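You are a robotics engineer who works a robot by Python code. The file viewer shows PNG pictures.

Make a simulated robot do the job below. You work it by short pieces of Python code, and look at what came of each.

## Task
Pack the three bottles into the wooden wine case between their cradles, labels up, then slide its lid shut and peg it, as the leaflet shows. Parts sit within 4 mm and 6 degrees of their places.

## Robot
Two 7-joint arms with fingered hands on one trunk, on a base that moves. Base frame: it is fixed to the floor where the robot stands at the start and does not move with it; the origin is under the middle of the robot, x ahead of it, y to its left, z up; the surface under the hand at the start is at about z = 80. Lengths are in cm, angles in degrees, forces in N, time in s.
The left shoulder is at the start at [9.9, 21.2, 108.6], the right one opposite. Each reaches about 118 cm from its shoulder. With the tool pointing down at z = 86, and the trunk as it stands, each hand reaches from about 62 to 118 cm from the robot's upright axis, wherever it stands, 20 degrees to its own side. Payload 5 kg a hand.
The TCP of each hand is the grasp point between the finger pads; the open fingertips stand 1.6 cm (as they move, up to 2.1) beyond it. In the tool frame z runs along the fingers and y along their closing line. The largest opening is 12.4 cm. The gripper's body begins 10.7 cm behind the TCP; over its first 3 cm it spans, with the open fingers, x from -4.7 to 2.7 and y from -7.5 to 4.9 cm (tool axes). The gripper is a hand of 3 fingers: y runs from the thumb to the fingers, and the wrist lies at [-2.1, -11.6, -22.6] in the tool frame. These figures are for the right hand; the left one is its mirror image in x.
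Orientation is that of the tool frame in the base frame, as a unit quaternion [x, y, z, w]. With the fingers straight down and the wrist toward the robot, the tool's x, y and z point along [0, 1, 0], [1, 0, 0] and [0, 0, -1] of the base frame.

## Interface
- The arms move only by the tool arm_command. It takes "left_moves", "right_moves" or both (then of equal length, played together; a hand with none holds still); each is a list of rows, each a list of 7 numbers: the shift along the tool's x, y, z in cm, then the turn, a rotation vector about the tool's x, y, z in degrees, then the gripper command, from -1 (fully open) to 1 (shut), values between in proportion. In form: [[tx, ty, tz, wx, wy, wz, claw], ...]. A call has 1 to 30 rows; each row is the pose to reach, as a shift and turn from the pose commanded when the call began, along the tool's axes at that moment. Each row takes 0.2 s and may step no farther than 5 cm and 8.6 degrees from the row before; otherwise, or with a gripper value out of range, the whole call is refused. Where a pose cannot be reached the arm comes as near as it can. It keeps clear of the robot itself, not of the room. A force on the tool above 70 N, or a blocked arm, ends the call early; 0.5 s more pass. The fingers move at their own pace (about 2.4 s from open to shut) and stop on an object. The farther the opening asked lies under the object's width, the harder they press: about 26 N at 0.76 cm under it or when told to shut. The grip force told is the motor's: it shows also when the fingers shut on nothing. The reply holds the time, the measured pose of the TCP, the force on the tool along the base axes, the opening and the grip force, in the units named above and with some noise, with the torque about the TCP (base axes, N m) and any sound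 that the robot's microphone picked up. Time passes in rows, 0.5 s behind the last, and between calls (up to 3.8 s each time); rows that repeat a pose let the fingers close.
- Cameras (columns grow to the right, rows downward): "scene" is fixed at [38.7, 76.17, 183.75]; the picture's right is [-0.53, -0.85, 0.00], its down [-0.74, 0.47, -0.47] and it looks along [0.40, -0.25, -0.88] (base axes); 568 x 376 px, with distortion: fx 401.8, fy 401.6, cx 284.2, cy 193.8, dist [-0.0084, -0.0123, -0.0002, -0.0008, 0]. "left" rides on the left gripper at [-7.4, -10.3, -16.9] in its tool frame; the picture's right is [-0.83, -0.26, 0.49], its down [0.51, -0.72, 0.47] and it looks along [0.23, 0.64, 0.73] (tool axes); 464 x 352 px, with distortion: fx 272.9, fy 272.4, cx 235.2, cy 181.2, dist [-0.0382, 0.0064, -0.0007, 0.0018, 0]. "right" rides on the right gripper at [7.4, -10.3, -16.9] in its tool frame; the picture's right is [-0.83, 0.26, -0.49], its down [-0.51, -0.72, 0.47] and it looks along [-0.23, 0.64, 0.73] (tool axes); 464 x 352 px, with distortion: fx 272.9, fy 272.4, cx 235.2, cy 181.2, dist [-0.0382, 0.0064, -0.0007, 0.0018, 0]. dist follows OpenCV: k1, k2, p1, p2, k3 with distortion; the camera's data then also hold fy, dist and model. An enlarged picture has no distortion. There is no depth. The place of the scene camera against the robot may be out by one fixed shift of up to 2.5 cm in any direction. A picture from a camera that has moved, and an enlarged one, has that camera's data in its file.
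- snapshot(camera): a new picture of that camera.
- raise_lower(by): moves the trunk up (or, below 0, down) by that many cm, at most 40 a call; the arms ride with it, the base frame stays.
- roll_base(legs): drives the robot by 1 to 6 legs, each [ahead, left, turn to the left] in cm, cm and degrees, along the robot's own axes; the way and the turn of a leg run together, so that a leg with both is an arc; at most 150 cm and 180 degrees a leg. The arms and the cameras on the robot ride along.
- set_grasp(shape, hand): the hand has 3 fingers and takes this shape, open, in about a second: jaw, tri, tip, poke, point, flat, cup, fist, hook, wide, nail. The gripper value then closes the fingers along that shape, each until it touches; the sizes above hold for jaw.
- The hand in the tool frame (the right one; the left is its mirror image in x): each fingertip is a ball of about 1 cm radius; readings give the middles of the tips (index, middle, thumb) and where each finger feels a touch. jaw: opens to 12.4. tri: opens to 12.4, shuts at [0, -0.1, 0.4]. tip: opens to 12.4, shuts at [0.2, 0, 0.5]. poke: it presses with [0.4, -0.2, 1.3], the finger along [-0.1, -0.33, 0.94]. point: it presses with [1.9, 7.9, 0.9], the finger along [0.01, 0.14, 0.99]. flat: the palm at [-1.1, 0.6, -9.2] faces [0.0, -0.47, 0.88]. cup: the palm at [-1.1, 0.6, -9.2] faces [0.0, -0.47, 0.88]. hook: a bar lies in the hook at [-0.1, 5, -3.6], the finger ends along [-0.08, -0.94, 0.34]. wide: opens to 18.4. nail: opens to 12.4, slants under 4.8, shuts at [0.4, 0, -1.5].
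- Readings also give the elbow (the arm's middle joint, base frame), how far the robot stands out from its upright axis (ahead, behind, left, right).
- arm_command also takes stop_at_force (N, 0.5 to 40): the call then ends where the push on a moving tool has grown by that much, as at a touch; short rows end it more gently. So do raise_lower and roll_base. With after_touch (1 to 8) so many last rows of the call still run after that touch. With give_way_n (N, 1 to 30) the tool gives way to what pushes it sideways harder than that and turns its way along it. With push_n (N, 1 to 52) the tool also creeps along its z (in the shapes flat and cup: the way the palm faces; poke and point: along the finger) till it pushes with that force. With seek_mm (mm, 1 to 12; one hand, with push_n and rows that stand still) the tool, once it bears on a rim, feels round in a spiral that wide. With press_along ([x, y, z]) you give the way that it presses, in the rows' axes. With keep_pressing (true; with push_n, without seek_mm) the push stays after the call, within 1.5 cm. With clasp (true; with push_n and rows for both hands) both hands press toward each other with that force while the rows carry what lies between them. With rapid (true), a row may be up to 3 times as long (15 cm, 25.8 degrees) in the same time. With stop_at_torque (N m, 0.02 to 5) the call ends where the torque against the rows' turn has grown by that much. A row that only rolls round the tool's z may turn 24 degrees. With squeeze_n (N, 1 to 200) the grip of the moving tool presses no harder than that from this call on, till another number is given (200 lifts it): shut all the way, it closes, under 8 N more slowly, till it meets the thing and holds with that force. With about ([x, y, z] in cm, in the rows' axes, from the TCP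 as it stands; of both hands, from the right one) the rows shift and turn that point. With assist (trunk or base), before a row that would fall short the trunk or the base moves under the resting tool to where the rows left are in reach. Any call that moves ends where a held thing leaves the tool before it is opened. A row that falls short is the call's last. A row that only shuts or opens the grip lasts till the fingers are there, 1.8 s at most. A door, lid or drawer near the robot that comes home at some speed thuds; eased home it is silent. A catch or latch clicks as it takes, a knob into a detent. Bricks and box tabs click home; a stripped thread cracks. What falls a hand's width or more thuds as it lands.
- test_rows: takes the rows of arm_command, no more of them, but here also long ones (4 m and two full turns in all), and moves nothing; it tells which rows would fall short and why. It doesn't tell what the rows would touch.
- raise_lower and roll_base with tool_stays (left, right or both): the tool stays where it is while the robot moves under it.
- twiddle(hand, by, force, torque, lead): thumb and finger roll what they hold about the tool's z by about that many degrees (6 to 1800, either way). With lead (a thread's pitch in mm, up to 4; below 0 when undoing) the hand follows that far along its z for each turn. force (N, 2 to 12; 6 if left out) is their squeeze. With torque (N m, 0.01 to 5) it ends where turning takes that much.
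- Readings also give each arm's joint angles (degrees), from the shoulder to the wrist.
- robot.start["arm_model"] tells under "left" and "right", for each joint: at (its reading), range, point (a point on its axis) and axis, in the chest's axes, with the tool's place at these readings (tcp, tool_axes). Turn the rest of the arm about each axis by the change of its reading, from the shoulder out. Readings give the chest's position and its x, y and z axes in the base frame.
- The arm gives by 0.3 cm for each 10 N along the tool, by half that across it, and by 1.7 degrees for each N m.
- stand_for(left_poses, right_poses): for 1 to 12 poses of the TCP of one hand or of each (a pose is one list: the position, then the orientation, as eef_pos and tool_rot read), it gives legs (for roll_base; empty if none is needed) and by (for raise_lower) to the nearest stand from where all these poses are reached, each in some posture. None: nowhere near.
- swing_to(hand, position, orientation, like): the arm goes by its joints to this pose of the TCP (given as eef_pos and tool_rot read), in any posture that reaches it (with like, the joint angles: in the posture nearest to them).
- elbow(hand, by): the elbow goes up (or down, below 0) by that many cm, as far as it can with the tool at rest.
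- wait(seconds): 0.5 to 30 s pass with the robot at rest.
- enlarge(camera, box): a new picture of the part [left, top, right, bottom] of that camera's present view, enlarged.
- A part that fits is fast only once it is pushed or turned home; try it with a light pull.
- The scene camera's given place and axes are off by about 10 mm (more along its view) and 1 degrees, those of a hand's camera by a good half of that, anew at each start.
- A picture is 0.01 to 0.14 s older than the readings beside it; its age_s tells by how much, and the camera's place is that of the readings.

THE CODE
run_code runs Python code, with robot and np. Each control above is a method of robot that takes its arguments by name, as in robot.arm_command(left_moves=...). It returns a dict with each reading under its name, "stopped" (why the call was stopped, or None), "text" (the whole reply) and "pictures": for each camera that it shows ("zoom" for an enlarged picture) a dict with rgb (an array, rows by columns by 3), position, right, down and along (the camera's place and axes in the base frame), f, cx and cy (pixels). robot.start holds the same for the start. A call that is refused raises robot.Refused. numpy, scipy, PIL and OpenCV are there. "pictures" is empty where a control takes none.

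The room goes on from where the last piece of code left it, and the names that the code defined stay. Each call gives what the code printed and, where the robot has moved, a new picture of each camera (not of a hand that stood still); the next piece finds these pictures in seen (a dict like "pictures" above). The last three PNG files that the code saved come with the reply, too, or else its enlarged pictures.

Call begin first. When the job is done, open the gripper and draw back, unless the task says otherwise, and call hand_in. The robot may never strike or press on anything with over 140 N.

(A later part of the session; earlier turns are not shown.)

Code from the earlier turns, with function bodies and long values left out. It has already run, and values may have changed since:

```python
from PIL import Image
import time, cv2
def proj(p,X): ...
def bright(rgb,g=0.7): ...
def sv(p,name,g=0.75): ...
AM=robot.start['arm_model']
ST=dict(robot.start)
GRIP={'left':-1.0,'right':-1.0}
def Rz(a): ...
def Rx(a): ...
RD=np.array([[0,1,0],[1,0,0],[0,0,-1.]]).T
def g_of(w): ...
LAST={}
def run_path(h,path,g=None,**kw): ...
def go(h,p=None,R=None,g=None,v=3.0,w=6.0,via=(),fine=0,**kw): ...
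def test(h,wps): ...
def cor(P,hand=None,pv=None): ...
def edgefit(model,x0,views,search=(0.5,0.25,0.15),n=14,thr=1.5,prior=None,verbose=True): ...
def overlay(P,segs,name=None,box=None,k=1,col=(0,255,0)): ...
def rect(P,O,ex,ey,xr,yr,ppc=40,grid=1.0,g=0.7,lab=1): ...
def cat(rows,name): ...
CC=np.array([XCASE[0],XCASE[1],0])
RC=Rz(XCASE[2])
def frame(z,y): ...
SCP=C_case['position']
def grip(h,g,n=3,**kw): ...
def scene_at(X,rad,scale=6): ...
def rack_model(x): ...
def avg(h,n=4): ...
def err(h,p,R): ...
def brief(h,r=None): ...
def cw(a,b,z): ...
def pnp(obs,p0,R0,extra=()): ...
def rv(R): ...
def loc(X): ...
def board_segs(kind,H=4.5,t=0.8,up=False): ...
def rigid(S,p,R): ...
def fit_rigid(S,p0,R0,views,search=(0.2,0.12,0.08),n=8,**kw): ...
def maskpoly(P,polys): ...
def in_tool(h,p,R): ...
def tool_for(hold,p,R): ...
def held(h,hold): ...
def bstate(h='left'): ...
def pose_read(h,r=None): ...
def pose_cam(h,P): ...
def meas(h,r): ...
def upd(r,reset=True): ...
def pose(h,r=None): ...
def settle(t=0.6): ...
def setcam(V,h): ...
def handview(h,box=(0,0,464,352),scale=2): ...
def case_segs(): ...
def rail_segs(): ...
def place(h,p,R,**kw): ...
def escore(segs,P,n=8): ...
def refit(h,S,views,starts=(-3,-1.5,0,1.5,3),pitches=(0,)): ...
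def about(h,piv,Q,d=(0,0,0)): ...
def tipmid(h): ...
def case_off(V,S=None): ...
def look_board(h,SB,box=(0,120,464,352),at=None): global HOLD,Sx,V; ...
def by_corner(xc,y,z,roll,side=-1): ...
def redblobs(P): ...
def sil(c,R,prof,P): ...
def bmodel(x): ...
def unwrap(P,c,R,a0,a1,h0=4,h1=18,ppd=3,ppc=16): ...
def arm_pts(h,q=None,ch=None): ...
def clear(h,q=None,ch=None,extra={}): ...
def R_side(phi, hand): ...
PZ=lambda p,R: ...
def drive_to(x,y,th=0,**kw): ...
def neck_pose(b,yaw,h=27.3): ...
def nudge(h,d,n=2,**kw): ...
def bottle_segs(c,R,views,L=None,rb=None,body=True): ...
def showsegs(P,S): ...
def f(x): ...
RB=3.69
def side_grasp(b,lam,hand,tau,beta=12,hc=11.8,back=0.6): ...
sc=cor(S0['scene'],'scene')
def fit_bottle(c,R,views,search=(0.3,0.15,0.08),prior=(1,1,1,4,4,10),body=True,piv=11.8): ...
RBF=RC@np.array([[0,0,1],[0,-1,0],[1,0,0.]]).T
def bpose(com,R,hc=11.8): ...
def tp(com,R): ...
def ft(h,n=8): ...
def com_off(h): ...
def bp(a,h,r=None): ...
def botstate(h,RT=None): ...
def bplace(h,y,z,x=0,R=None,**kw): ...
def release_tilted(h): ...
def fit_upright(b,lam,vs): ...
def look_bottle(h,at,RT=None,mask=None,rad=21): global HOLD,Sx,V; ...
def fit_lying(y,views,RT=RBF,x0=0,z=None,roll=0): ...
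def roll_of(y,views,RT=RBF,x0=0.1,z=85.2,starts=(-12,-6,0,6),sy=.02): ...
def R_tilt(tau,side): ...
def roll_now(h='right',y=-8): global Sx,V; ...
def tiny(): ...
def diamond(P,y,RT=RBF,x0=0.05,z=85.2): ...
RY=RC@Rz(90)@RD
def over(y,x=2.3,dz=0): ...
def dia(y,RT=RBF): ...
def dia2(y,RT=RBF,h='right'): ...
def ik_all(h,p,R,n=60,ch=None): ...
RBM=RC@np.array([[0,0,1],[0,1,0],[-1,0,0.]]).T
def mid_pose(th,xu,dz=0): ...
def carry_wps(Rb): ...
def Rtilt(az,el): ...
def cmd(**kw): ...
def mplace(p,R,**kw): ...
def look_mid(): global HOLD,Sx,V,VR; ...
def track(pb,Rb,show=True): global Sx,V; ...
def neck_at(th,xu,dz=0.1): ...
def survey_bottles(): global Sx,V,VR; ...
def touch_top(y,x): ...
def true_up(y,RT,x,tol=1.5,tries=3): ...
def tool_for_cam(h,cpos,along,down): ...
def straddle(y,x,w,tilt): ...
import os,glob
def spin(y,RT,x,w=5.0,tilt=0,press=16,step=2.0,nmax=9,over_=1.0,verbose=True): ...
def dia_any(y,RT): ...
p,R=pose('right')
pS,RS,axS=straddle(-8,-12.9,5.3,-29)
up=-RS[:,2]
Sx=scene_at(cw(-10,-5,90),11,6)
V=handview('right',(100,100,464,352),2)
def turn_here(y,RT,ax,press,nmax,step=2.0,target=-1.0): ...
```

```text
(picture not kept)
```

```python
p,R=pose('right'); p2,R2=about('right',axS,RC@Rx(-5)@RC.T); p2=p2-R2[:,2]*1.5
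r=go('right',p2,R2,v=0.3,w=1); print(brief('right'))
p,R=pose('right'); r=go('right',p+[0,0,10],R,v=1.0,stop_at_force=5); print(r['stopped'])
r=go('right',(78,13,103),RC@Rz(50)@RD,v=2.5)
def scene_check(save=False):
    global Sx
    Sx=scene_at(cw(0,0,88),21,6)
    d=edgefit(lambda x:rigid(case_segs(),CC+[x[0],x[1],0],RC@Rz(x[2])),np.zeros(3),[Sx],search=(0.4,0.2,0.1),n=30,verbose=False); print('case moved',d)
    print([(y,[float(v) for v in diamond(Sx,y,RT)][:2]) for y,RT in((8,RBF),(0,RBM),(-8,RBF))])
    sv(Sx,'a.png') if save else tiny()
    return d
scene_check();
```

```text
right p=[68.36 28.1  87.69] z=[ 0.   -0.37 -0.93] y=[-0.01  0.93 -0.37] F=[-0.8, 3.2, 0.2] T=[0.08, 0.0, 0.0] open=5.47 gf=4.8 q=[102.4, 42.1, -77.3, 124.4, 81.7, -82.6, -10.4] touch=[[-0.03, 3.24, 0.98], None, [-0.07, -2.91, 0.8]] stop=None
STOPPED: stopped in row 3 (right hand): the held thing left the tool; the commanded pose is now the measured one
stopped in row 3 (right hand): the held thing left the tool; the commanded pose is now the measured one
case moved [-0.08 -0.05 -0.12]
[(8, [-7.56, 0.01]), (0, [6.09, -0.15]), (-8, [-7.51, -0.17])]
at 1203 s; pictures: scene, right, a.png
```

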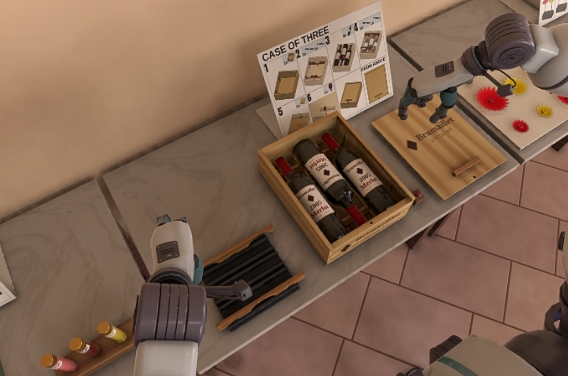

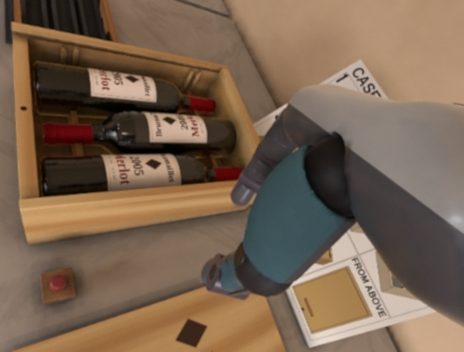

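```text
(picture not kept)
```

```python
fs=sorted(glob.glob('pics/*scene*.png'),key=lambda f:int(os.path.basename(f).split('_')[0])); print(len(fs))
def dia_lo(P,y,RT):
    c=cw(0.05,y,85.2)-RT@[0,0,14.97]; a=np.arange(-30,30.01,1); h=np.arange(11.6,14.25,0.05); A,H=np.meshgrid(np.radians(a),h)
    X=c+RB*(np.stack([np.cos(A),np.sin(A),0*A],-1)@RT.T)+H[...,None]*RT[:,2]
    uv=proj(P,X.reshape(-1,3)).reshape(*A.shape,2).astype(np.float32); g=cv2.remap(P['rgb'],uv[...,0],uv[...,1],cv2.INTER_CUBIC)[...,1].astype(float)
    w=np.clip(np.percentile(g,65)-g-15,0,None); 
    if np.percentile(g,65)<110 or not 0.15<(w>10).mean()<0.45: return None
    return round(float((w*np.degrees(A)).sum()/w.sum()),1)
prev=None
for f in fs:
    P=dict(sc,rgb=np.array(Image.open(f).convert('RGB'))); v=[dia_lo(P,y,RT) for y,RT in((8,RBF),(0,RBM),(-8,RBF))]
    if v!=[None]*3 and (prev is None or any((a is None)!=(b is None) or (a is not None and abs(a-b)>0.9) for a,b in zip(v,prev))): print(os.path.basename(f),v); prev=v
tiny()
```

```text
96
764_scene.png [None, None, -3.9]
861_scene.png [None, None, -7.8]
893_scene.png [None, None, -9.0]
933_scene.png [None, -15.0, -12.0]
963_scene.png [-1.6, None, -5.7]
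997_scene.png [2.2, None, None]
1079_scene.png [4.9, None, None]
1100_scene.png [2.1, None, -7.8]
1142_scene.png [2.3, None, -3.3]
1154_scene.png [2.5, None, -4.8]
1190_scene.png [None, None, -8.9]
1218_scene.png [None, None, -9.8]
1404_scene.png [-4.7, None, -11.0]
1523_scene.png [-9.2, -3.3, None]
1548_scene.png [-10.6, -2.6, -10.2]
1561_scene.png [-10.9, 0.5, -10.0]
1596_scene.png [None, 2.4, -9.6]
1623_scene.png [-11.1, None, -10.5]
1662_scene.png [-11.4, 4.3, -10.0]
2086_scene.png [None, 7.7, -7.9]
2170_scene.png [-10.7, 6.7, -8.7]
2248_scene.png [-10.6, 6.2, None]
2300_scene.png [None, 6.4, -2.9]
2313_scene.png [None, 6.6, -7.4]
at 1203 s; pictures: a.png
```

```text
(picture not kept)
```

```python
print(brief('left')); print(brief('right'))
r = robot.snapshot(camera='scene')
from PIL import Image
Image.fromarray(r['pictures']['scene']['rgb']).resize((1136,752),Image.LANCZOS).save('scene_now.png')
```

```text
left p=[ 72.14  77.73 108.26] z=[ 0.17 -0.03 -0.99] y=[ 0.97 -0.17  0.17] F=[0.3, 0.4, 0.8] T=[-0.01, 0.0, -0.01] open=8.27 gf=0.0 q=[99.9, 101.0, -57.5, 130.9, 81.0, -53.4, 27.3] touch=None stop=None
right p=[ 77.89  13.1  103.1 ] z=[-0. -0. -1.] y=[ 0.64  0.77 -0.  ] F=[-0.5, 0.5, 0.9] T=[-0.02, -0.01, -0.04] open=5.23 gf=0.0 q=[102.8, 66.2, -59.7, 123.0, 88.4, -68.7, 4.8] touch=None stop=None
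at 1203 s; pictures: scene_now.png
```

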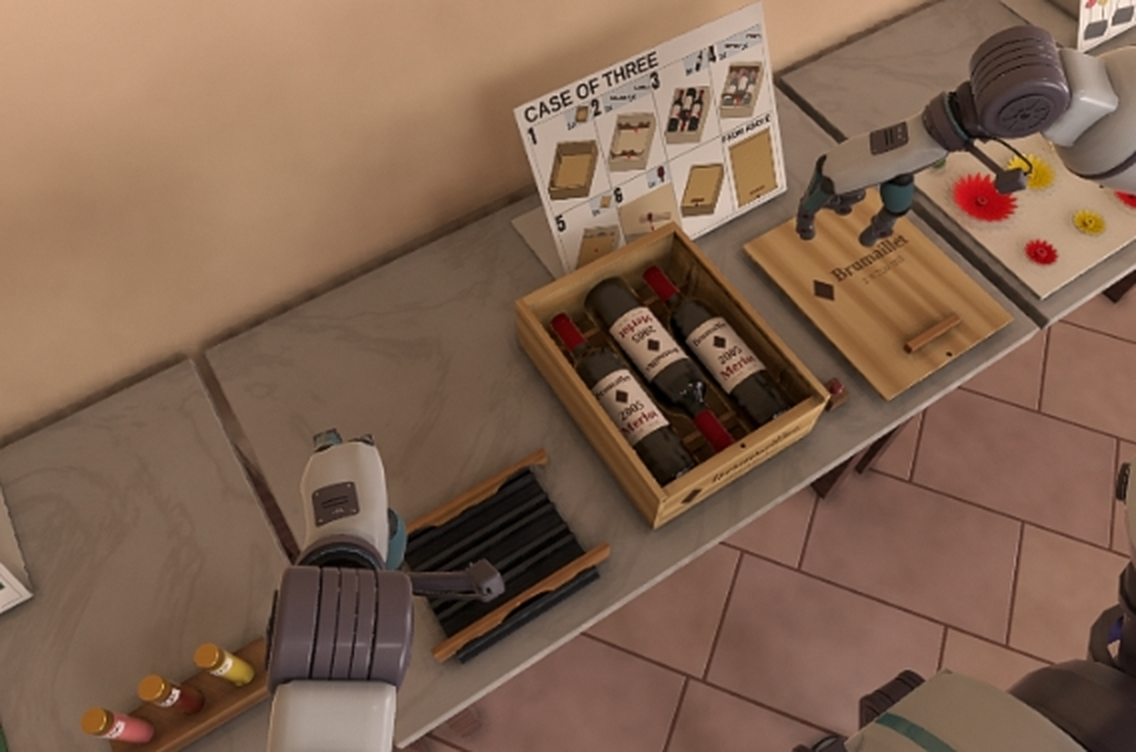

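```python
pP=np.array([80,22,106.]); u=(SCP-pP)/np.linalg.norm(SCP-pP); yy=np.cross(u,[0,0,1.]); yy/=np.linalg.norm(yy); RP=np.c_[u,yy,np.cross(u,yy)]
print(RP, test('right',[(pP,RP)]))
```

```text
[[-0.4   0.8  -0.45]
 [ 0.53  0.6   0.6 ]
 [ 0.75 -0.   -0.66]] every row is in reach
right fingertips at the last pose, as now bent (base frame): [[82.7, 24.3, 105.6], [82.7, 17.5, 108.7], [76.8, 19.8, 105.6]]
at 1203 s; pictures: scene
```

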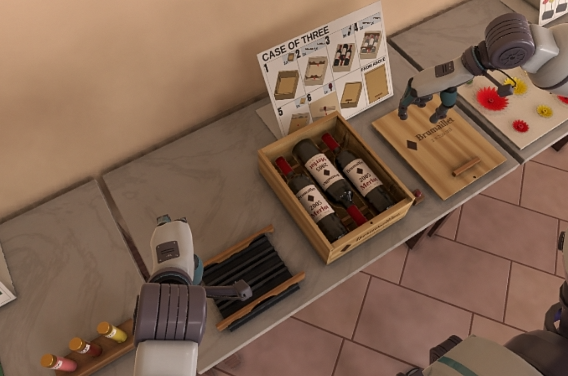

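```python
r=go('right',pP,RP,v=3,w=6); assert not r['stopped']; print(brief('right'),clear('right'))
PROFS={}
def prof_pic(name,x=0.):
    settle(0.6); p,R=pose('right'); P=scene_at(p-R[:,2]*5,13,6)
    PROFS[name]=(P,p,R,np.array(ST['right_fingertips']))
    im=rect(P,p+R[:,0]*x,R[:,1],R[:,2],(-10,10),(-14,3),ppc=24,g=0.6)
    for t in ST['right_fingertips']: cv2.circle(im,(int((t[1]+10)*24),int((t[2]+14)*24)),24,(255,0,0),1)
    print(name,ST['right_opening'],ST['right_fingertips']); return im
ims=[]
for w in (6.6,2.8):
    grip('right',g_of(w),6); ims.append(prof_pic(f'tip{w}'))
for sh in ('point','poke'):
    upd(robot.set_grasp(shape=sh,hand='right')); GRIP['right']=-1; ims.append(prof_pic(sh,1.0))
cat([ims[:2],ims[2:]],'a.png')
```

```text
right p=[ 80.06  21.86 105.89] z=[-0.45  0.6  -0.66] y=[0.8 0.6 0. ] F=[-0.4, 0.2, 0.1] T=[-0.01, 0.0, 0.02] open=5.23 gf=0.0 q=[95.6, 59.3, -57.2, 108.1, 118.6, -58.5, 17.8] touch=None stop=None {}
tip6.6 6.35 [[0.04, 4.24, 0.45], [-1.36, -0.42, -5.71], [0.05, -4.24, 0.43]]
tip2.8 2.84 [[0.19, 2.33, 0.49], [-1.33, -0.46, -5.75], [-0.02, -2.47, 0.25]]
point 11.92 [[1.91, 7.71, 0.0], [-1.4, -0.9, -6.87], [2.3, 3.81, -3.28]]
poke 0.0 [[0.33, 0.06, 0.39], [-1.28, -0.51, -5.75], [0.92, -0.36, -4.83]]
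at 1216 s; pictures: scene, right, a.png
```

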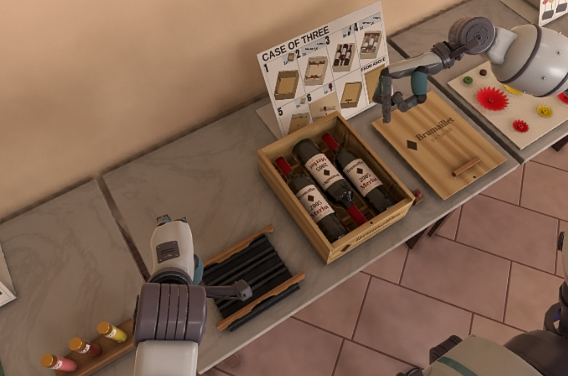

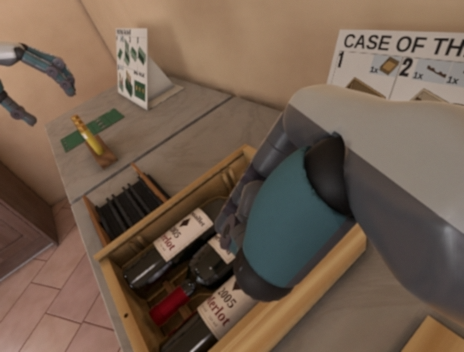

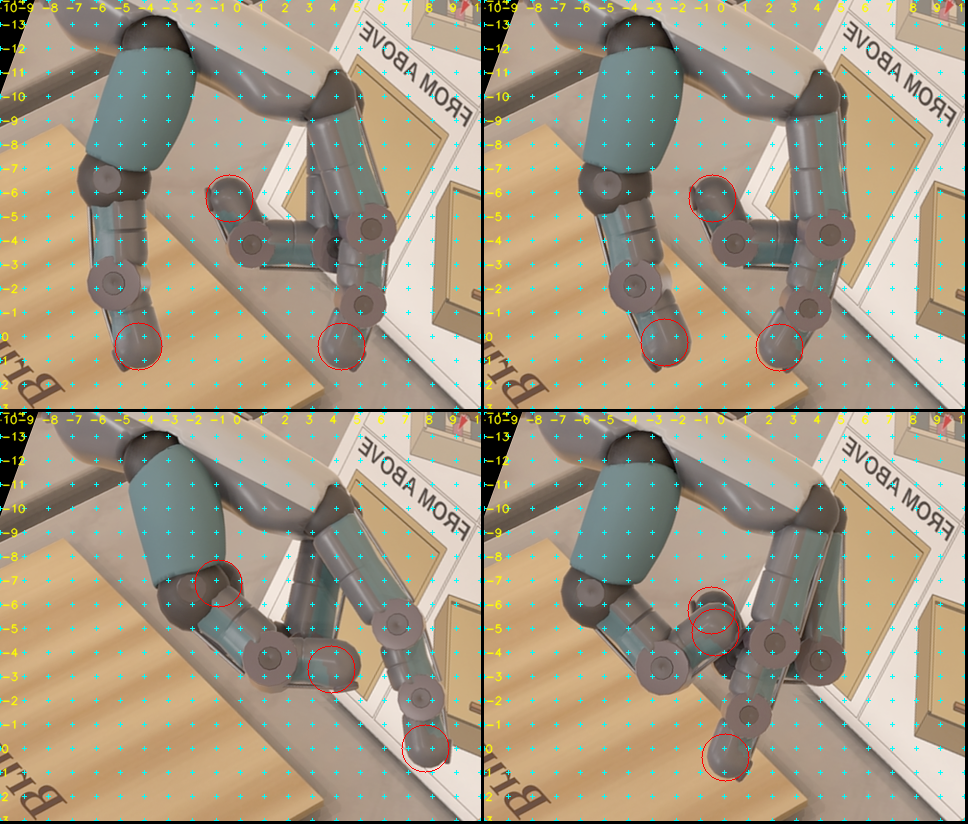

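```python
upd(robot.set_grasp(shape='tip',hand='right')); GRIP['right']=-1
def pinch_pose(y,x,tilt,hh=0.85,R0=None):
    R0=RY if R0 is None else R0
    ax=cw(x,y,85.2); Q=RC@Rx(tilt)@RC.T; return ax+Q@[0,0,hh+0.45],Q@R0,ax
p,R,ax=pinch_pose(0,12.2,-4)
print(test('right',[(p+[0,0,14],R),(p,R)]))
r=go('right',p+[0,0,12],R,g=g_of(8.1),v=3,w=6); assert not r['stopped']; print(brief('right'),clear('right'),ST['right_fingertips'])
print(scene_check())
V=handview('right',(0,0,464,352),2); 
S_=rigid(case_segs(),CC,RC); cat([[overlay(V,S_)]],'a.png')
```

```text
every row is in reach
right fingertips at the last pose, as now bent (base frame): [[93.1, 42.7, 85.7], [94.5, 35.6, 92.2], [93.2, 28.6, 86.7]]
right p=[93.12 35.7  98.35] z=[-0.   -0.07 -1.  ] y=[-0.01  1.   -0.07] F=[-0.3, 0.5, 0.9] T=[-0.01, -0.01, 0.0] open=8.32 gf=0.1 q=[108.9, 27.0, -68.3, 83.4, 97.5, -78.3, -37.3] touch=None stop=None {} [[-0.04, 4.99, 0.45], [-1.33, -0.41, -5.6], [-0.02, -5.12, 0.41]]
case moved [-0.08 -0.06 -0.12]
[(8, [-7.55, 0.01]), (0, [6.1, -0.15]), (-8, [-7.52, -0.17])]
[-0.08 -0.06 -0.12]
at 1220 s; pictures: scene, right, a.png
```

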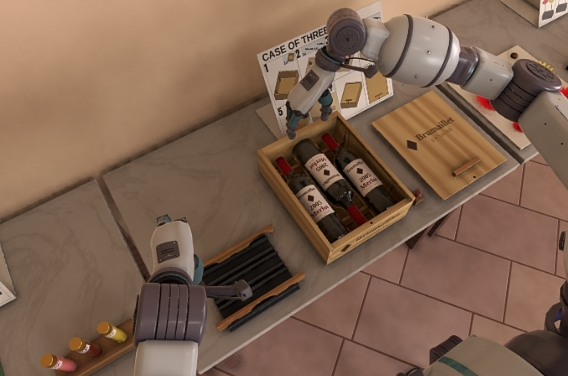

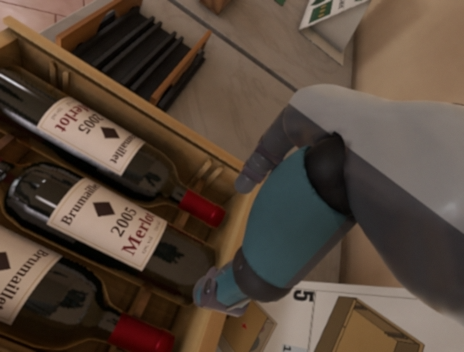

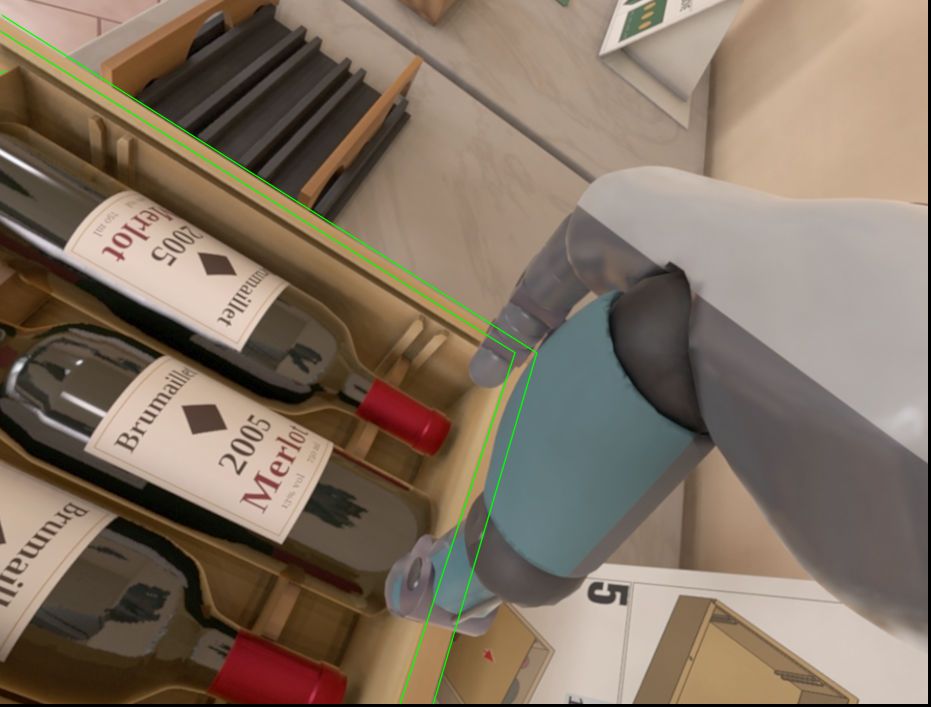

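```python
print(AM['right']['range'])
print(test('right',[pinch_pose(0,12.2,t)[:2] for t in(-6,0,8,14)]))
p,R,ax=pinch_pose(0,12.2,-4)
r=go('right',p+[0,0,6],R,v=2,stop_at_force=4); assert not r['stopped']
f0=np.array(settle(0.6)['right_mean force'])
r=go('right',p,R,v=0.5,stop_at_force=3); print(brief('right'),loc(pose('right')[0])); 
if not r['stopped']:
    r=grip('right',g_of(7.4),3,squeeze_n=18); print(brief('right'))
    r=grip('right',g_of(6.0),5,squeeze_n=18); print(brief('right'),ST['right_fingertips'],np.array(r['right_mean force'])-f0)
    print(dia(0,RBM))
Sx=scene_at(cw(10,0,88),12,6); sv(Sx,'a.png')
```

```text
[[-66.0, 170.0], [-23.0, 147.0], [-147.0, 147.0], [2.0, 144.0], [-164.0, 164.0], [-115.0, 115.0], [-172.0, 172.0]]
every row is in reach
right fingertips at the last pose, as now bent (base frame): [[93.3, 40.0, 87.4], [94.6, 33.3, 92.0], [93.3, 30.2, 85.0]]
right p=[93.15 35.61 86.46] z=[ 0.   -0.07 -1.  ] y=[-0.01  1.   -0.07] F=[-0.1, 0.0, 0.2] T=[-0.02, 0.0, -0.03] open=8.32 gf=0.0 q=[101.3, 27.4, -70.6, 82.8, 92.6, -72.0, -41.3] touch=None stop=None [12.15  0.15 86.46]
right p=[93.14 35.63 86.47] z=[ 0.   -0.07 -1.  ] y=[-0.01  1.   -0.07] F=[0.11, -0.2, 0.21] T=[0.01, 0.02, 0.0] open=7.64 gf=0.1 q=[101.4, 27.4, -70.6, 82.8, 92.6, -72.0, -41.3] touch=None stop=None
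right p=[93.14 35.63 86.46] z=[ 0.   -0.07 -1.  ] y=[-0.01  1.   -0.07] F=[-0.39, -0.67, 0.25] T=[0.0, 0.0, -0.03] open=6.39 gf=12.6 q=[101.3, 27.4, -70.6, 82.8, 92.5, -72.0, -41.2] touch=[[0.08, 3.44, 0.58], None, [0.01, -3.79, 0.57]] stop=None [[0.2, 4.08, 0.48], [-1.29, -0.28, -7.06], [-0.08, -4.49, 0.5]] [-0.65 -0.71 -0.12]
(np.float64(7.03), np.float64(-0.16), 7636)
at 1231 s; pictures: scene, right, a.png
```

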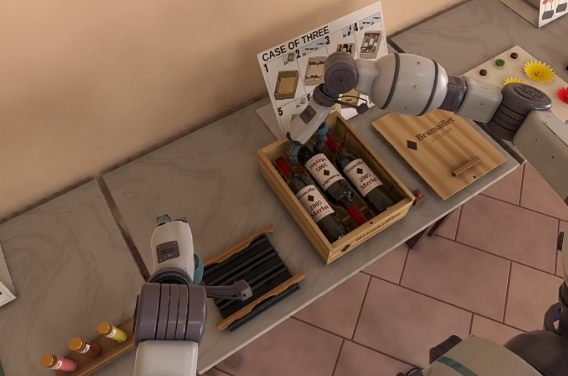

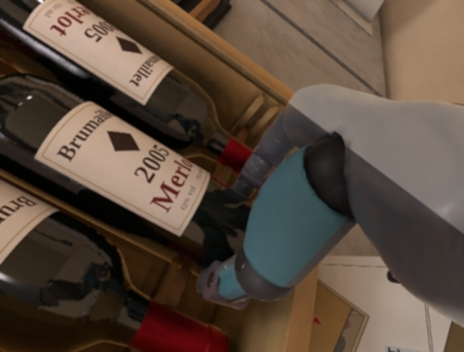

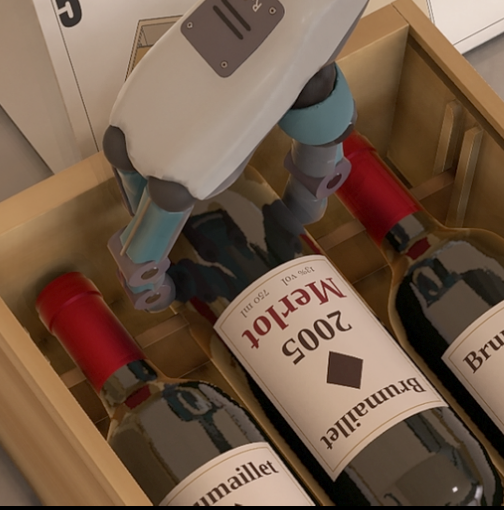

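```python
r=grip('right',g_of(5.2),4,squeeze_n=24); print(brief('right'))
def rep(h,y,RT,f0):
    r=LAST['r']; d=dia(y,RT); a=float(d[0])
    print('tilt',rv(RC.T@pose(h)[1]@RY.T@RC)[0].round(1),'roll',a,int(d[2]),'F',(np.array(r[h+'_mean force'])-f0).round(1),'T',r[h+'_ft_torque'],'open',r[h+'_opening'],'gf',r[h+'_grip_force'],r[h+'_fingertips'][0],r[h+'_fingertips'][2]); return a
a=rep('right',0,RBM,f0)
for i in range(3):
    r=nudge('right',[0,0,0.12]); a=rep('right',0,RBM,f0)
    if r['right_mean force'][2]-f0[2]<-4.5: break
for i in range(9):
    p,R=about('right',ax+[0,0,0.2],RC@Rx(2.0 if a>2.5 else 1.0)@RC.T); r=run_path('right',[(p,R)]*3); a=rep('right',0,RBM,f0)
    assert not r['stopped']
    if a<0.6: break
tiny()
```

```text
right p=[93.15 35.62 86.46] z=[ 0.   -0.07 -1.  ] y=[-0.01  1.   -0.07] F=[0.14, -0.73, 0.46] T=[-0.07, -0.04, -0.05] open=6.17 gf=23.9 q=[101.4, 27.3, -70.7, 82.8, 92.5, -72.0, -41.2] touch=[[0.0, 3.4, 0.48], None, [0.04, -3.78, 0.45]] stop=None
tilt -4.2 roll 6.87 7632 F [-0.1 -0.8  0.1] T [-0.07, -0.04, -0.05] open 6.17 gf 23.9 [0.06, 4.05, 0.44] [0.03, -4.41, 0.36]
tilt -4.2 roll 6.9 7636 F [ 1.8 -1.5 -0.8] T [-0.09, -0.02, -0.09] open 6.2 gf 24.1 [0.06, 4.05, 0.44] [0.03, -4.41, 0.36]
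tilt -4.2 roll 6.78 7651 F [-0.  -1.2 -4.6] T [-0.03, -0.01, -0.09] open 6.2 gf 24.2 [0.06, 4.05, 0.44] [0.03, -4.41, 0.36]
tilt -2.0 roll 4.35 7649 F [ 0.1 -0.8 -5.9] T [-0.11, -0.04, -0.07] open 6.14 gf 23.8 [0.06, 4.05, 0.44] [0.03, -4.41, 0.36]
tilt -0.3 roll 2.47 7680 F [-0.  -1.3 -4.6] T [-0.11, -0.01, 0.0] open 6.14 gf 23.6 [0.06, 4.05, 0.44] [0.03, -4.41, 0.36]
tilt 0.7 roll 1.92 7658 F [ 0.7 -2.3 -3.5] T [-0.1, -0.01, 0.12] open 6.14 gf 24.1 [-0.02, 3.99, 0.54] [0.03, -4.41, 0.36]
tilt 1.8 roll 0.06 7699 F [ 0.7 -1.7 -1.3] T [-0.11, 0.04, 0.08] open 6.12 gf 24.2 [-0.02, 3.99, 0.54] [0.03, -4.41, 0.36]
at 1237 s; pictures: scene, right, a.png
```

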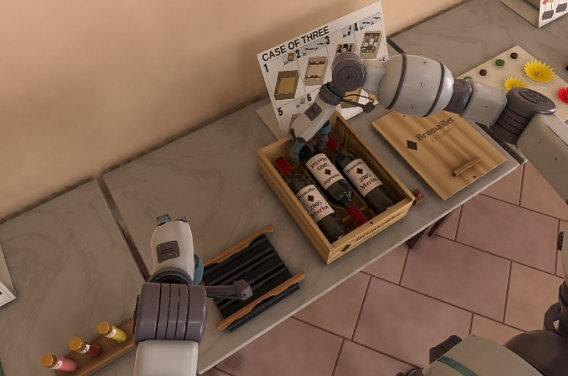

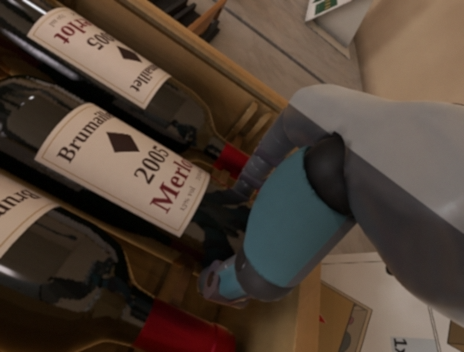

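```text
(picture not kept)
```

```python
for i in range(4):
    F=np.array(LAST['r']['right_mean force'])-f0
    if abs(F[1])<0.5 and abs(F[2])<1: break
    r=nudge('right',[0,np.clip(F[1]*0.02,-.05,.05),np.clip(F[2]*0.02,-.05,.05)]); a=rep('right',0,RBM,f0); print(loc(pose('right')[0]))
for w in(6.3,6.6,6.9,7.2,7.6,8.1):
    r=grip('right',g_of(w),3); a=rep('right',0,RBM,f0)
for i in range(4):
    settle(10); print(ST['time_s'],dia(0,RBM))
tiny()
```

```text
tilt 1.8 roll -0.03 7706 F [ 0.2 -1.7 -0.2] T [-0.1, 0.0, 0.02] open 6.12 gf 24.2 [-0.02, 3.99, 0.54] [0.03, -4.41, 0.36]
[12.11 -0.1  86.5 ]
tilt 1.9 roll -0.5 7737 F [-1.4 -0.1 -2.4] T [-0.04, -0.01, 0.05] open 6.17 gf 24.5 [-0.02, 3.99, 0.54] [0.03, -4.41, 0.36]
[12.14 -0.14 86.54]
tilt 1.9 roll 0.0 7706 F [-0.4 -1.4 -0.6] T [-0.12, 0.02, 0.08] open 6.17 gf 24.0 [-0.02, 3.99, 0.54] [0.03, -4.41, 0.36]
[12.17 -0.08 86.55]
tilt 1.8 roll 0.01 7708 F [-0.2 -1.5 -0.4] T [-0.11, -0.01, 0.04] open 6.17 gf 24.1 [-0.02, 3.99, 0.54] [0.03, -4.41, 0.36]
[12.18 -0.08 86.56]
tilt 1.9 roll 0.17 7691 F [-0.5 -0.9  0.1] T [-0.04, 0.03, 0.02] open 6.36 gf 8.2 [-0.02, 3.99, 0.54] [-0.03, -4.52, 0.42]
tilt 2.0 roll 1.06 7673 F [ 0.  -0.2  0.2] T [0.0, 0.04, -0.01] open 6.79 gf 0.0 [-0.05, 4.2, 0.51] [0.09, -4.71, 0.47]
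tilt 2.0 roll 1.58 7660 F [-0.5  0.2  0.1] T [-0.01, 0.0, -0.03] open 6.91 gf 0.0 [0.1, 4.28, 0.46] [0.14, -4.61, 0.42]
tilt 2.0 roll 1.6 7652 F [-0.  -0.  -0.2] T [-0.01, -0.01, 0.0] open 7.24 gf 0.0 [0.02, 4.49, 0.51] [0.01, -4.85, 0.41]
tilt 2.0 roll 1.61 7653 F [ 0.2  0.  -0.6] T [-0.02, -0.02, -0.01] open 7.47 gf 0.1 [0.04, 4.62, 0.48] [0.01, -4.85, 0.41]
tilt 2.0 roll 1.6 7650 F [-0.2  0.  -0.5] T [0.0, 0.03, -0.03] open 8.02 gf 0.0 [0.05, 5.05, 0.5] [0.06, -5.04, 0.42]
1256.2 (np.float64(1.6), np.float64(-0.16), 7649)
1266.2 (np.float64(1.61), np.float64(-0.16), 7653)
1276.2 (np.float64(1.6), np.float64(-0.16), 7653)
1286.2 (np.float64(1.6), np.float64(-0.16), 7654)
at 1286 s; pictures: scene, right, a.png
```

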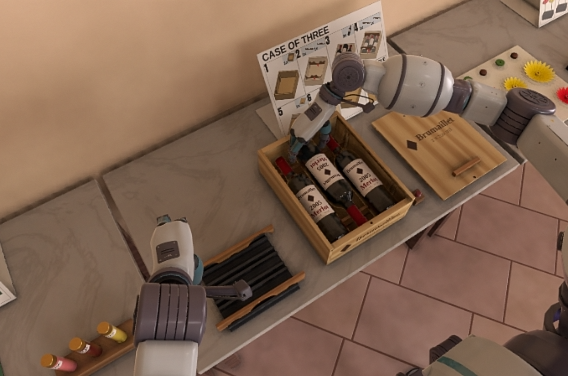

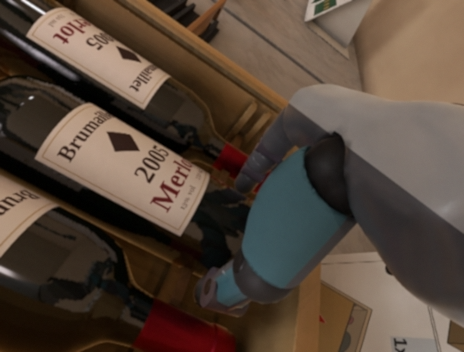

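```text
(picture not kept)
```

```python
r=nudge('right',[0,0,10],n=12,stop_at_force=4); assert not r['stopped']; print(dia(0,RBM),dia(8),dia(-8))
P,p_,R_,tp_=PROFS['tip6.6']
ims=[rect(P,p_,R_[:,1],R_[:,2],xr,(-8,2),ppc=60,g=0.6,grid=0.5,lab=2) for xr in((-8,-2),(2,8))]
cat([ims],'a.png')
def fing(kind,t):
    if kind=='index':
        k=(t-2.33)/(4.24-2.33); pts=[(t,0.45,1.0),(3.55+1.6*k,-1.2-.1*k,0.92),(4.45+1.05*k,-4.3-.2*k,1.0),(4.0,-10,1.1)]
    else:
        k=(t-2.47)/(4.24-2.47); pts=[(t,0.4,1.0),(3.7+1.6*k,-2.2,1.1),(4.9+.6*k,-6.4,1.25),(3.5,-12,1.6)]
    pts=np.array(pts); return np.vstack([a+(b-a)*s for a,b in zip(pts[:-1],pts[1:]) for s in np.linspace(0,1,8)])
def clr(sig,tau,outer,rad=4.36,inner_r=1.42):
    t=rad*np.sin(np.radians(sig/2)); hh=rad*np.cos(np.radians(sig/2)); c,s=np.cos(np.radians(tau)),np.sin(np.radians(tau)); out=[]
    for kind,sg in((outer,1),('index' if outer=='thumb' else 'thumb',-1)):
        Fg=fing(kind,t); u=sg*Fg[:,0]; v=hh+0.43-Fg[:,1]; y=u*c-v*s; z=u*s+v*c
        if sg>0: out.append(np.min(np.hypot(np.maximum(0,4.3-y),np.maximum(0,z-6.05))-Fg[:,2]))
        else: out.append(np.min(np.hypot(y+8,z)-inner_r-Fg[:,2]))
    return out
for outer in('index','thumb'):
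    print('body pinch, outer finger',outer)
    for sig in(120,128,136,144):
        ok=[t for t in np.arange(0,45,.5) if min(clr(sig,t,outer))>0]; print(sig,(ok[0],ok[-1]) if ok else None)
    print('neck pinch')
    for sig in(130,140,150,160,180):
        ok=[(round(min(clr(sig,t,outer,2.07,3.69)),2),t) for t in np.arange(0,45,.5)]; print(sig,max(ok))
```

```text
(np.float64(1.63), np.float64(-0.16), 7688) (np.float64(-7.63), np.float64(0.02), 7743) (np.float64(-7.72), np.float64(-0.18), 7611)
body pinch, outer finger index
120 (np.float64(17.5), np.float64(27.0))
128 (np.float64(20.0), np.float64(25.0))
136 (np.float64(22.0), np.float64(22.5))
144 None
neck pinch
130 (np.float64(0.26), np.float64(11.5))
140 (np.float64(0.17), np.float64(11.0))
150 (np.float64(0.07), np.float64(11.0))
160 (np.float64(0.0), np.float64(10.5))
180 (np.float64(-0.13), np.float64(10.0))
body pinch, outer finger thumb
120 (np.float64(18.0), np.float64(27.5))
128 (np.float64(20.0), np.float64(25.5))
136 (np.float64(22.0), np.float64(23.5))
144 None
neck pinch
130 (np.float64(0.19), np.float64(10.0))
140 (np.float64(0.09), np.float64(10.0))
150 (np.float64(-0.01), np.float64(10.0))
160 (np.float64(-0.07), np.float64(9.5))
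180 (np.float64(-0.23), np.float64(10.0))
at 1291 s; pictures: scene, right, a.png
```

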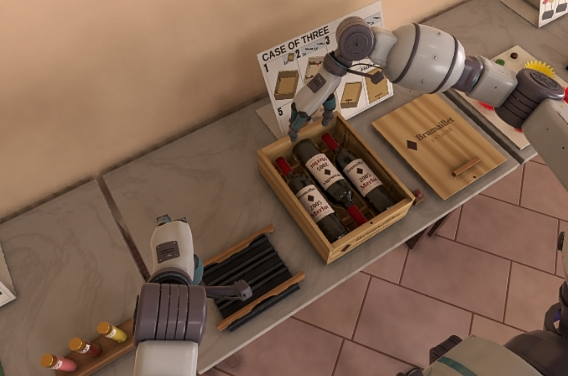

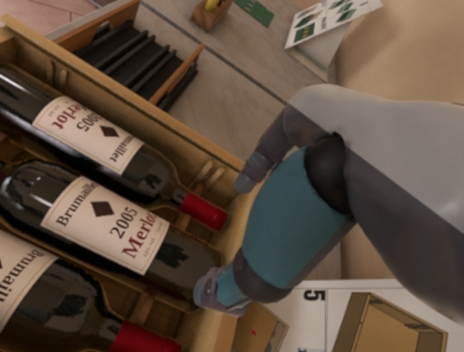

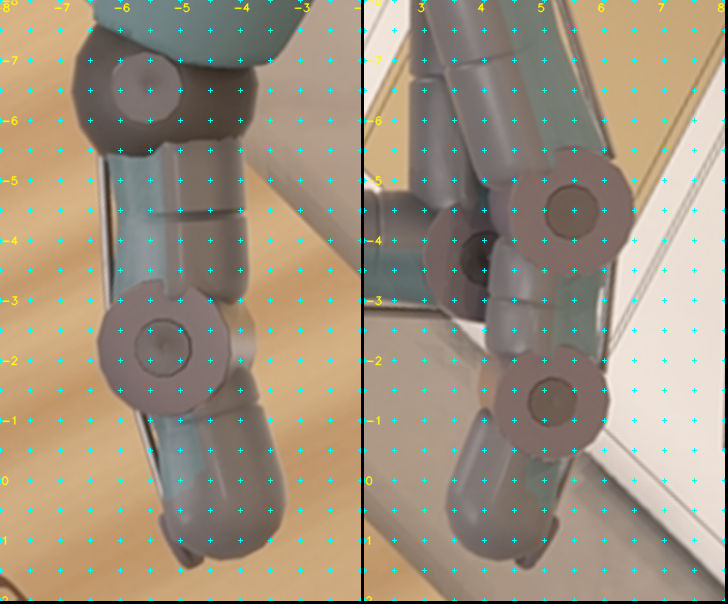

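```python
def slant_pose(y,x,tau,sig,rad=4.5):
    ax=cw(x-0.08,y-0.05,85.2); Q=RC@Rx(np.sign(y)*tau)@RC.T
    return ax+Q@[0,0,rad*np.cos(np.radians(sig/2))+0.45],Q@RY,ax
p,R,ax=slant_pose(-8,-12.6,25,124)
print(test('right',[(p-R[:,2]*12,R),(p,R),slant_pose(-8,-12.6,14,124)[:2]]))
r=go('right',p-R[:,2]*9,R,g=g_of(6.0),via=[(cw(0,-3,102),RY)],v=3,w=6,squeeze_n=200); assert not r['stopped']; print(brief('right'),clear('right'),ST['right_fingertips'])
settle(0.5)
V=handview('right',(0,0,464,352),2); V['mask']=False; Sx=scene_at(cw(-8,-4,90),14,6)
S_=rigid(case_segs(),CC+[-.08,-.05,0],RC); cat([[overlay(V,S_),overlay(Sx,S_)]],'a.png'); print(dia(-8))
```

```text
every row is in reach
right fingertips at the last pose, as now bent (base frame): [[68.4, 32.5, 85.9], [69.7, 28.7, 93.2], [68.4, 22.8, 88.4]]
right p=[68.22 32.04 95.51] z=[ 0.01 -0.42 -0.91] y=[-0.    0.91 -0.42] F=[0.3, -0.1, 0.1] T=[-0.02, 0.02, -0.02] open=5.94 gf=0.1 q=[111.0, 35.0, -76.8, 122.6, 87.9, -88.7, -4.0] touch=None stop=None {} [[0.1, 3.95, 0.44], [-1.36, -0.38, -5.72], [0.01, -4.11, 0.4]]
(np.float64(9.88), np.float64(-0.5), 21723)
at 1294 s; pictures: scene, right, a.png
```

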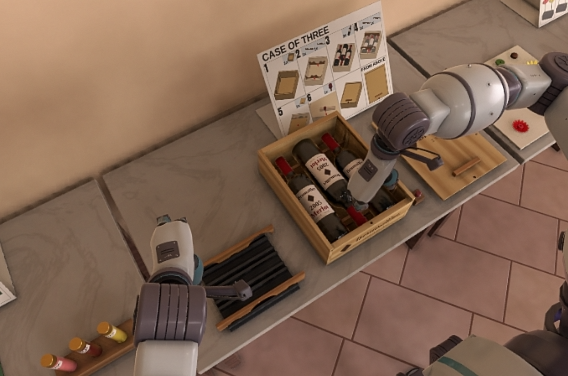

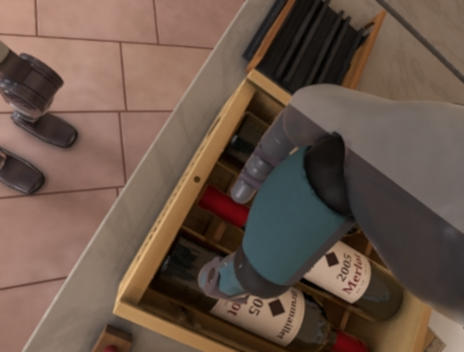

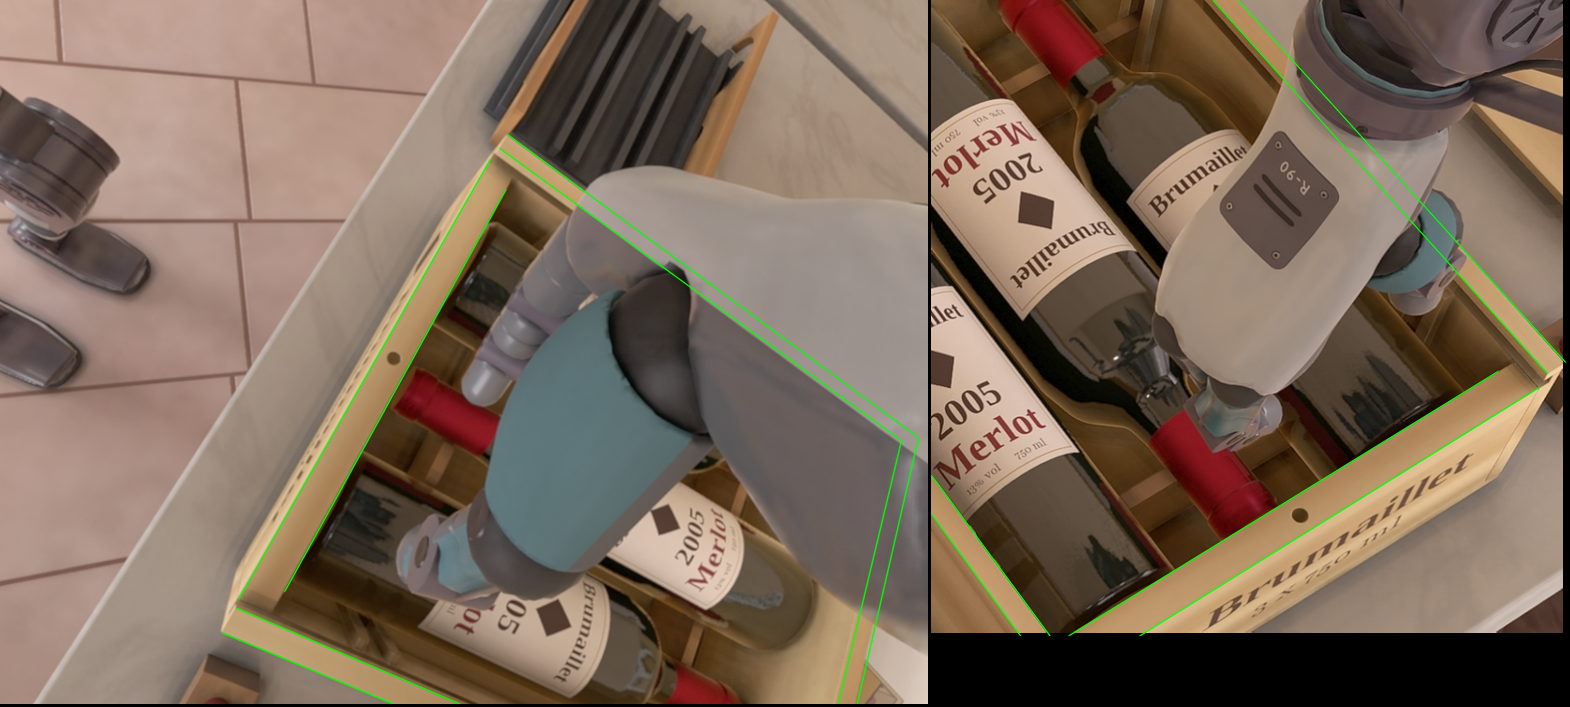

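```python
p,R,ax=slant_pose(-8,-12.6,24.5,124); up=-R[:,2]
r=go('right',p+up*2.0,R,v=1.0,stop_at_force=3); assert not r['stopped']
f0,t0=ft('right',3); print(f0,t0)
def tips_axis(h,ax):
    p,R=pose(h); out=[]
    for t in (ST[h+'_fingertips'][0],ST[h+'_fingertips'][2]):
        d=RC.T@(p+R@np.array(t)-ax); out.append((round(float(np.degrees(np.arctan2(d[1],d[2]))),1),round(float(np.hypot(d[1],d[2])),2)))
    return out
def st(h,y,RT,ax,look=True):
    r=LAST['r']; F=np.array(r.get(h+'_mean force',r[h+'_force']))-f0; p,R=pose(h); T=np.array(r[h+'_ft_torque'])-t0+np.cross((p-ax)/100,F)
    a=dia_any(y,RT) if look else None
    print('tilt',rv(RC.T@R@RY.T@RC)[0].round(1),'roll',a,'Ftool',(R.T@F).round(1),'Tax',round(T[0],2),'op',r[h+'_opening'],'gf',r[h+'_grip_force'],tips_axis(h,ax),r.get(h+'_touch'))
    return a,R.T@F,T[0]
r=go('right',p+up*0.2,R,v=0.25,stop_at_force=3); settle(0.5); st('right',-8,RBF,ax)
for i in range(6):
    if -(pose('right')[1].T@(np.array(LAST['r']['right_mean force'])-f0))[2]>3: break
    r=nudge('right',-up*0.12); st('right',-8,RBF,ax,False)
V=handview('right',(0,0,464,352),2); Sx=scene_at(cw(-8,-4,90),14,6); cat([[V['rgb'],Sx['rgb']]],'a.png')
```

```text
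[ 0.09 -0.13 -0.11] [ 0.01  0.01 -0.  ]
tilt -24.2 roll -7.65 Ftool [-0.5  0.5 -0.6] Tax 0.01 op 5.98 gf 0.1 [(84.6, 4.68), (-36.2, 4.72)] [[0.02, 3.19, 1.01], None, None]
tilt -24.3 roll None Ftool [-0.4  0.2 -0. ] Tax 0.02 op 5.99 gf 0.1 [(87.0, 4.57), (-36.7, 4.62)] None
tilt -24.1 roll None Ftool [ 0.3  0.8 -0.6] Tax -0.02 op 6.03 gf 0.0 [(87.1, 4.53), (-38.1, 4.57)] [[-0.02, 3.18, 0.93], None, None]
tilt -24.1 roll None Ftool [-0.2  0.5 -0.9] Tax -0.04 op 6.02 gf 0.1 [(86.5, 4.54), (-39.2, 4.55)] [[0.05, 3.24, 0.77], None, None]
tilt -24.1 roll None Ftool [-0.   0.9 -1.9] Tax -0.01 op 5.98 gf 0.2 [(89.6, 4.41), (-40.2, 4.48)] [[0.02, 3.23, 0.91], None, [-0.06, -3.24, 0.89]]
tilt -24.1 roll None Ftool [-0.1  0.7 -3.1] Tax -0.04 op 6.09 gf 0.1 [(89.4, 4.41), (-41.8, 4.46)] [[0.09, 3.17, 0.76], None, [0.03, -3.3, 0.8]]
at 1307 s; pictures: scene, right, a.png
```

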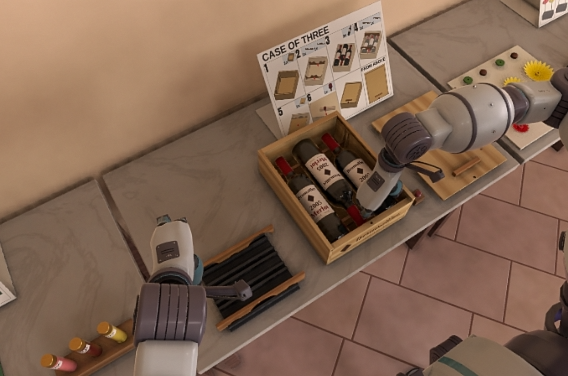

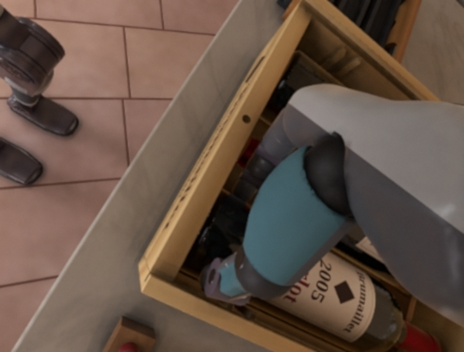

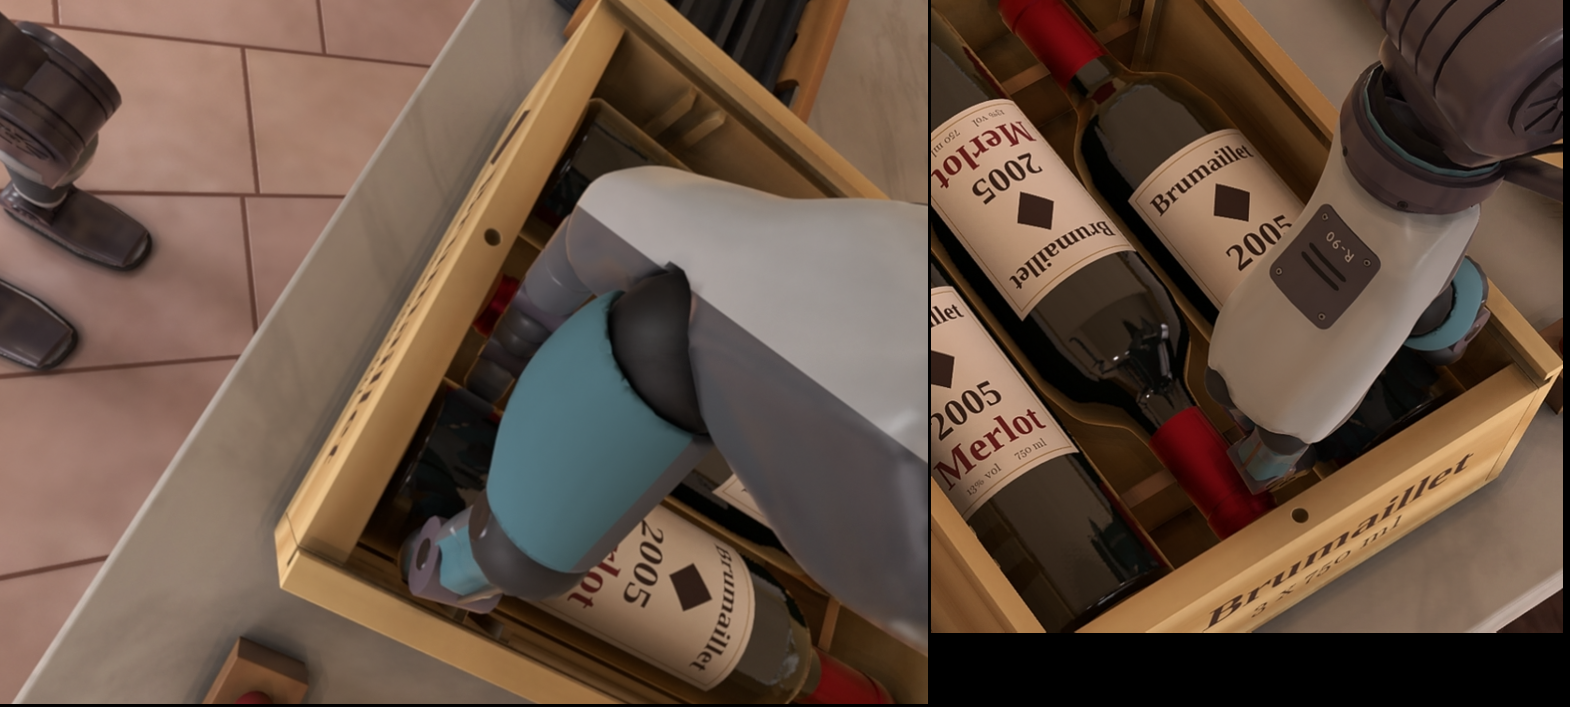

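```python
r=nudge('right',up*0.12); 
r=grip('right',g_of(4.6),6,squeeze_n=200); a,Ft,Tx=st('right',-8,RBF,ax)
for i in range(4):
    p,R=about('right',ax,RC@Rx(1.5)@RC.T); p=p+R[:,2]*np.clip((12+Ft[2])*0.02,-0.1,0.15)+R[:,1]*np.clip(Ft[1]*0.01,-.05,.05)
    r=run_path('right',[(p,R)]*3); a,Ft,Tx=st('right',-8,RBF,ax); assert not r['stopped']
    if a is None or a>-1: break
tiny()
```

```text
tilt -24.2 roll -7.22 Ftool [-0.1 -0.3 -1.9] Tax -0.03 op 5.67 gf 4.9 [(89.8, 4.27), (-37.2, 4.32)] [[-0.06, 3.21, 0.77], None, [-0.04, -3.3, 0.8]]
tilt -22.9 roll -4.85 Ftool [ 0.7  0.6 -4.9] Tax -0.08 op 5.64 gf 5.1 [(88.6, 4.16), (-40.9, 4.31)] [[-0.02, 3.24, 0.77], None, [0.05, -3.16, 0.78]]
tilt -21.6 roll -3.82 Ftool [ 1.2  0.7 -6.4] Tax -0.2 op 5.67 gf 3.9 [(86.9, 4.15), (-41.9, 4.34)] [[-0.02, 3.25, 0.81], None, [-0.07, -3.19, 0.82]]
tilt -20.3 roll -3.34 Ftool [ 1.4  0.4 -9.1] Tax -0.36 op 5.68 gf 4.9 [(86.1, 4.24), (-44.2, 4.31)] [[0.01, 3.2, 0.85], None, [-0.02, -3.26, 0.8]]
tilt -19.2 roll -3.13 Ftool [  1.1  -0.5 -13.2] Tax -0.5 op 5.68 gf 5.1 [(85.0, 4.27), (-44.9, 4.29)] [[-0.02, 3.24, 0.8], None, [0.02, -3.23, 0.77]]
at 1313 s; pictures: scene, right, a.png
```

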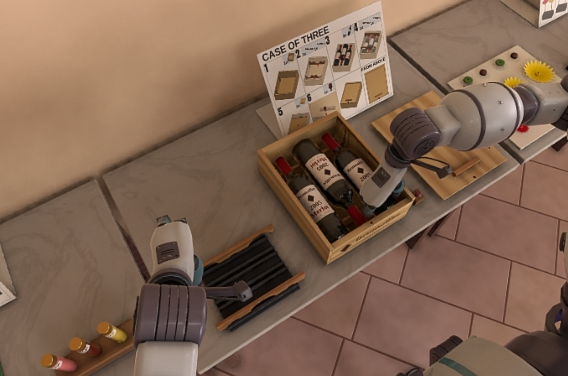

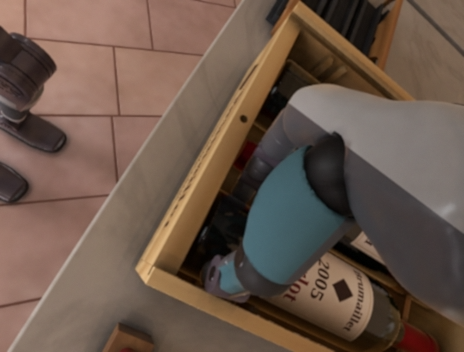

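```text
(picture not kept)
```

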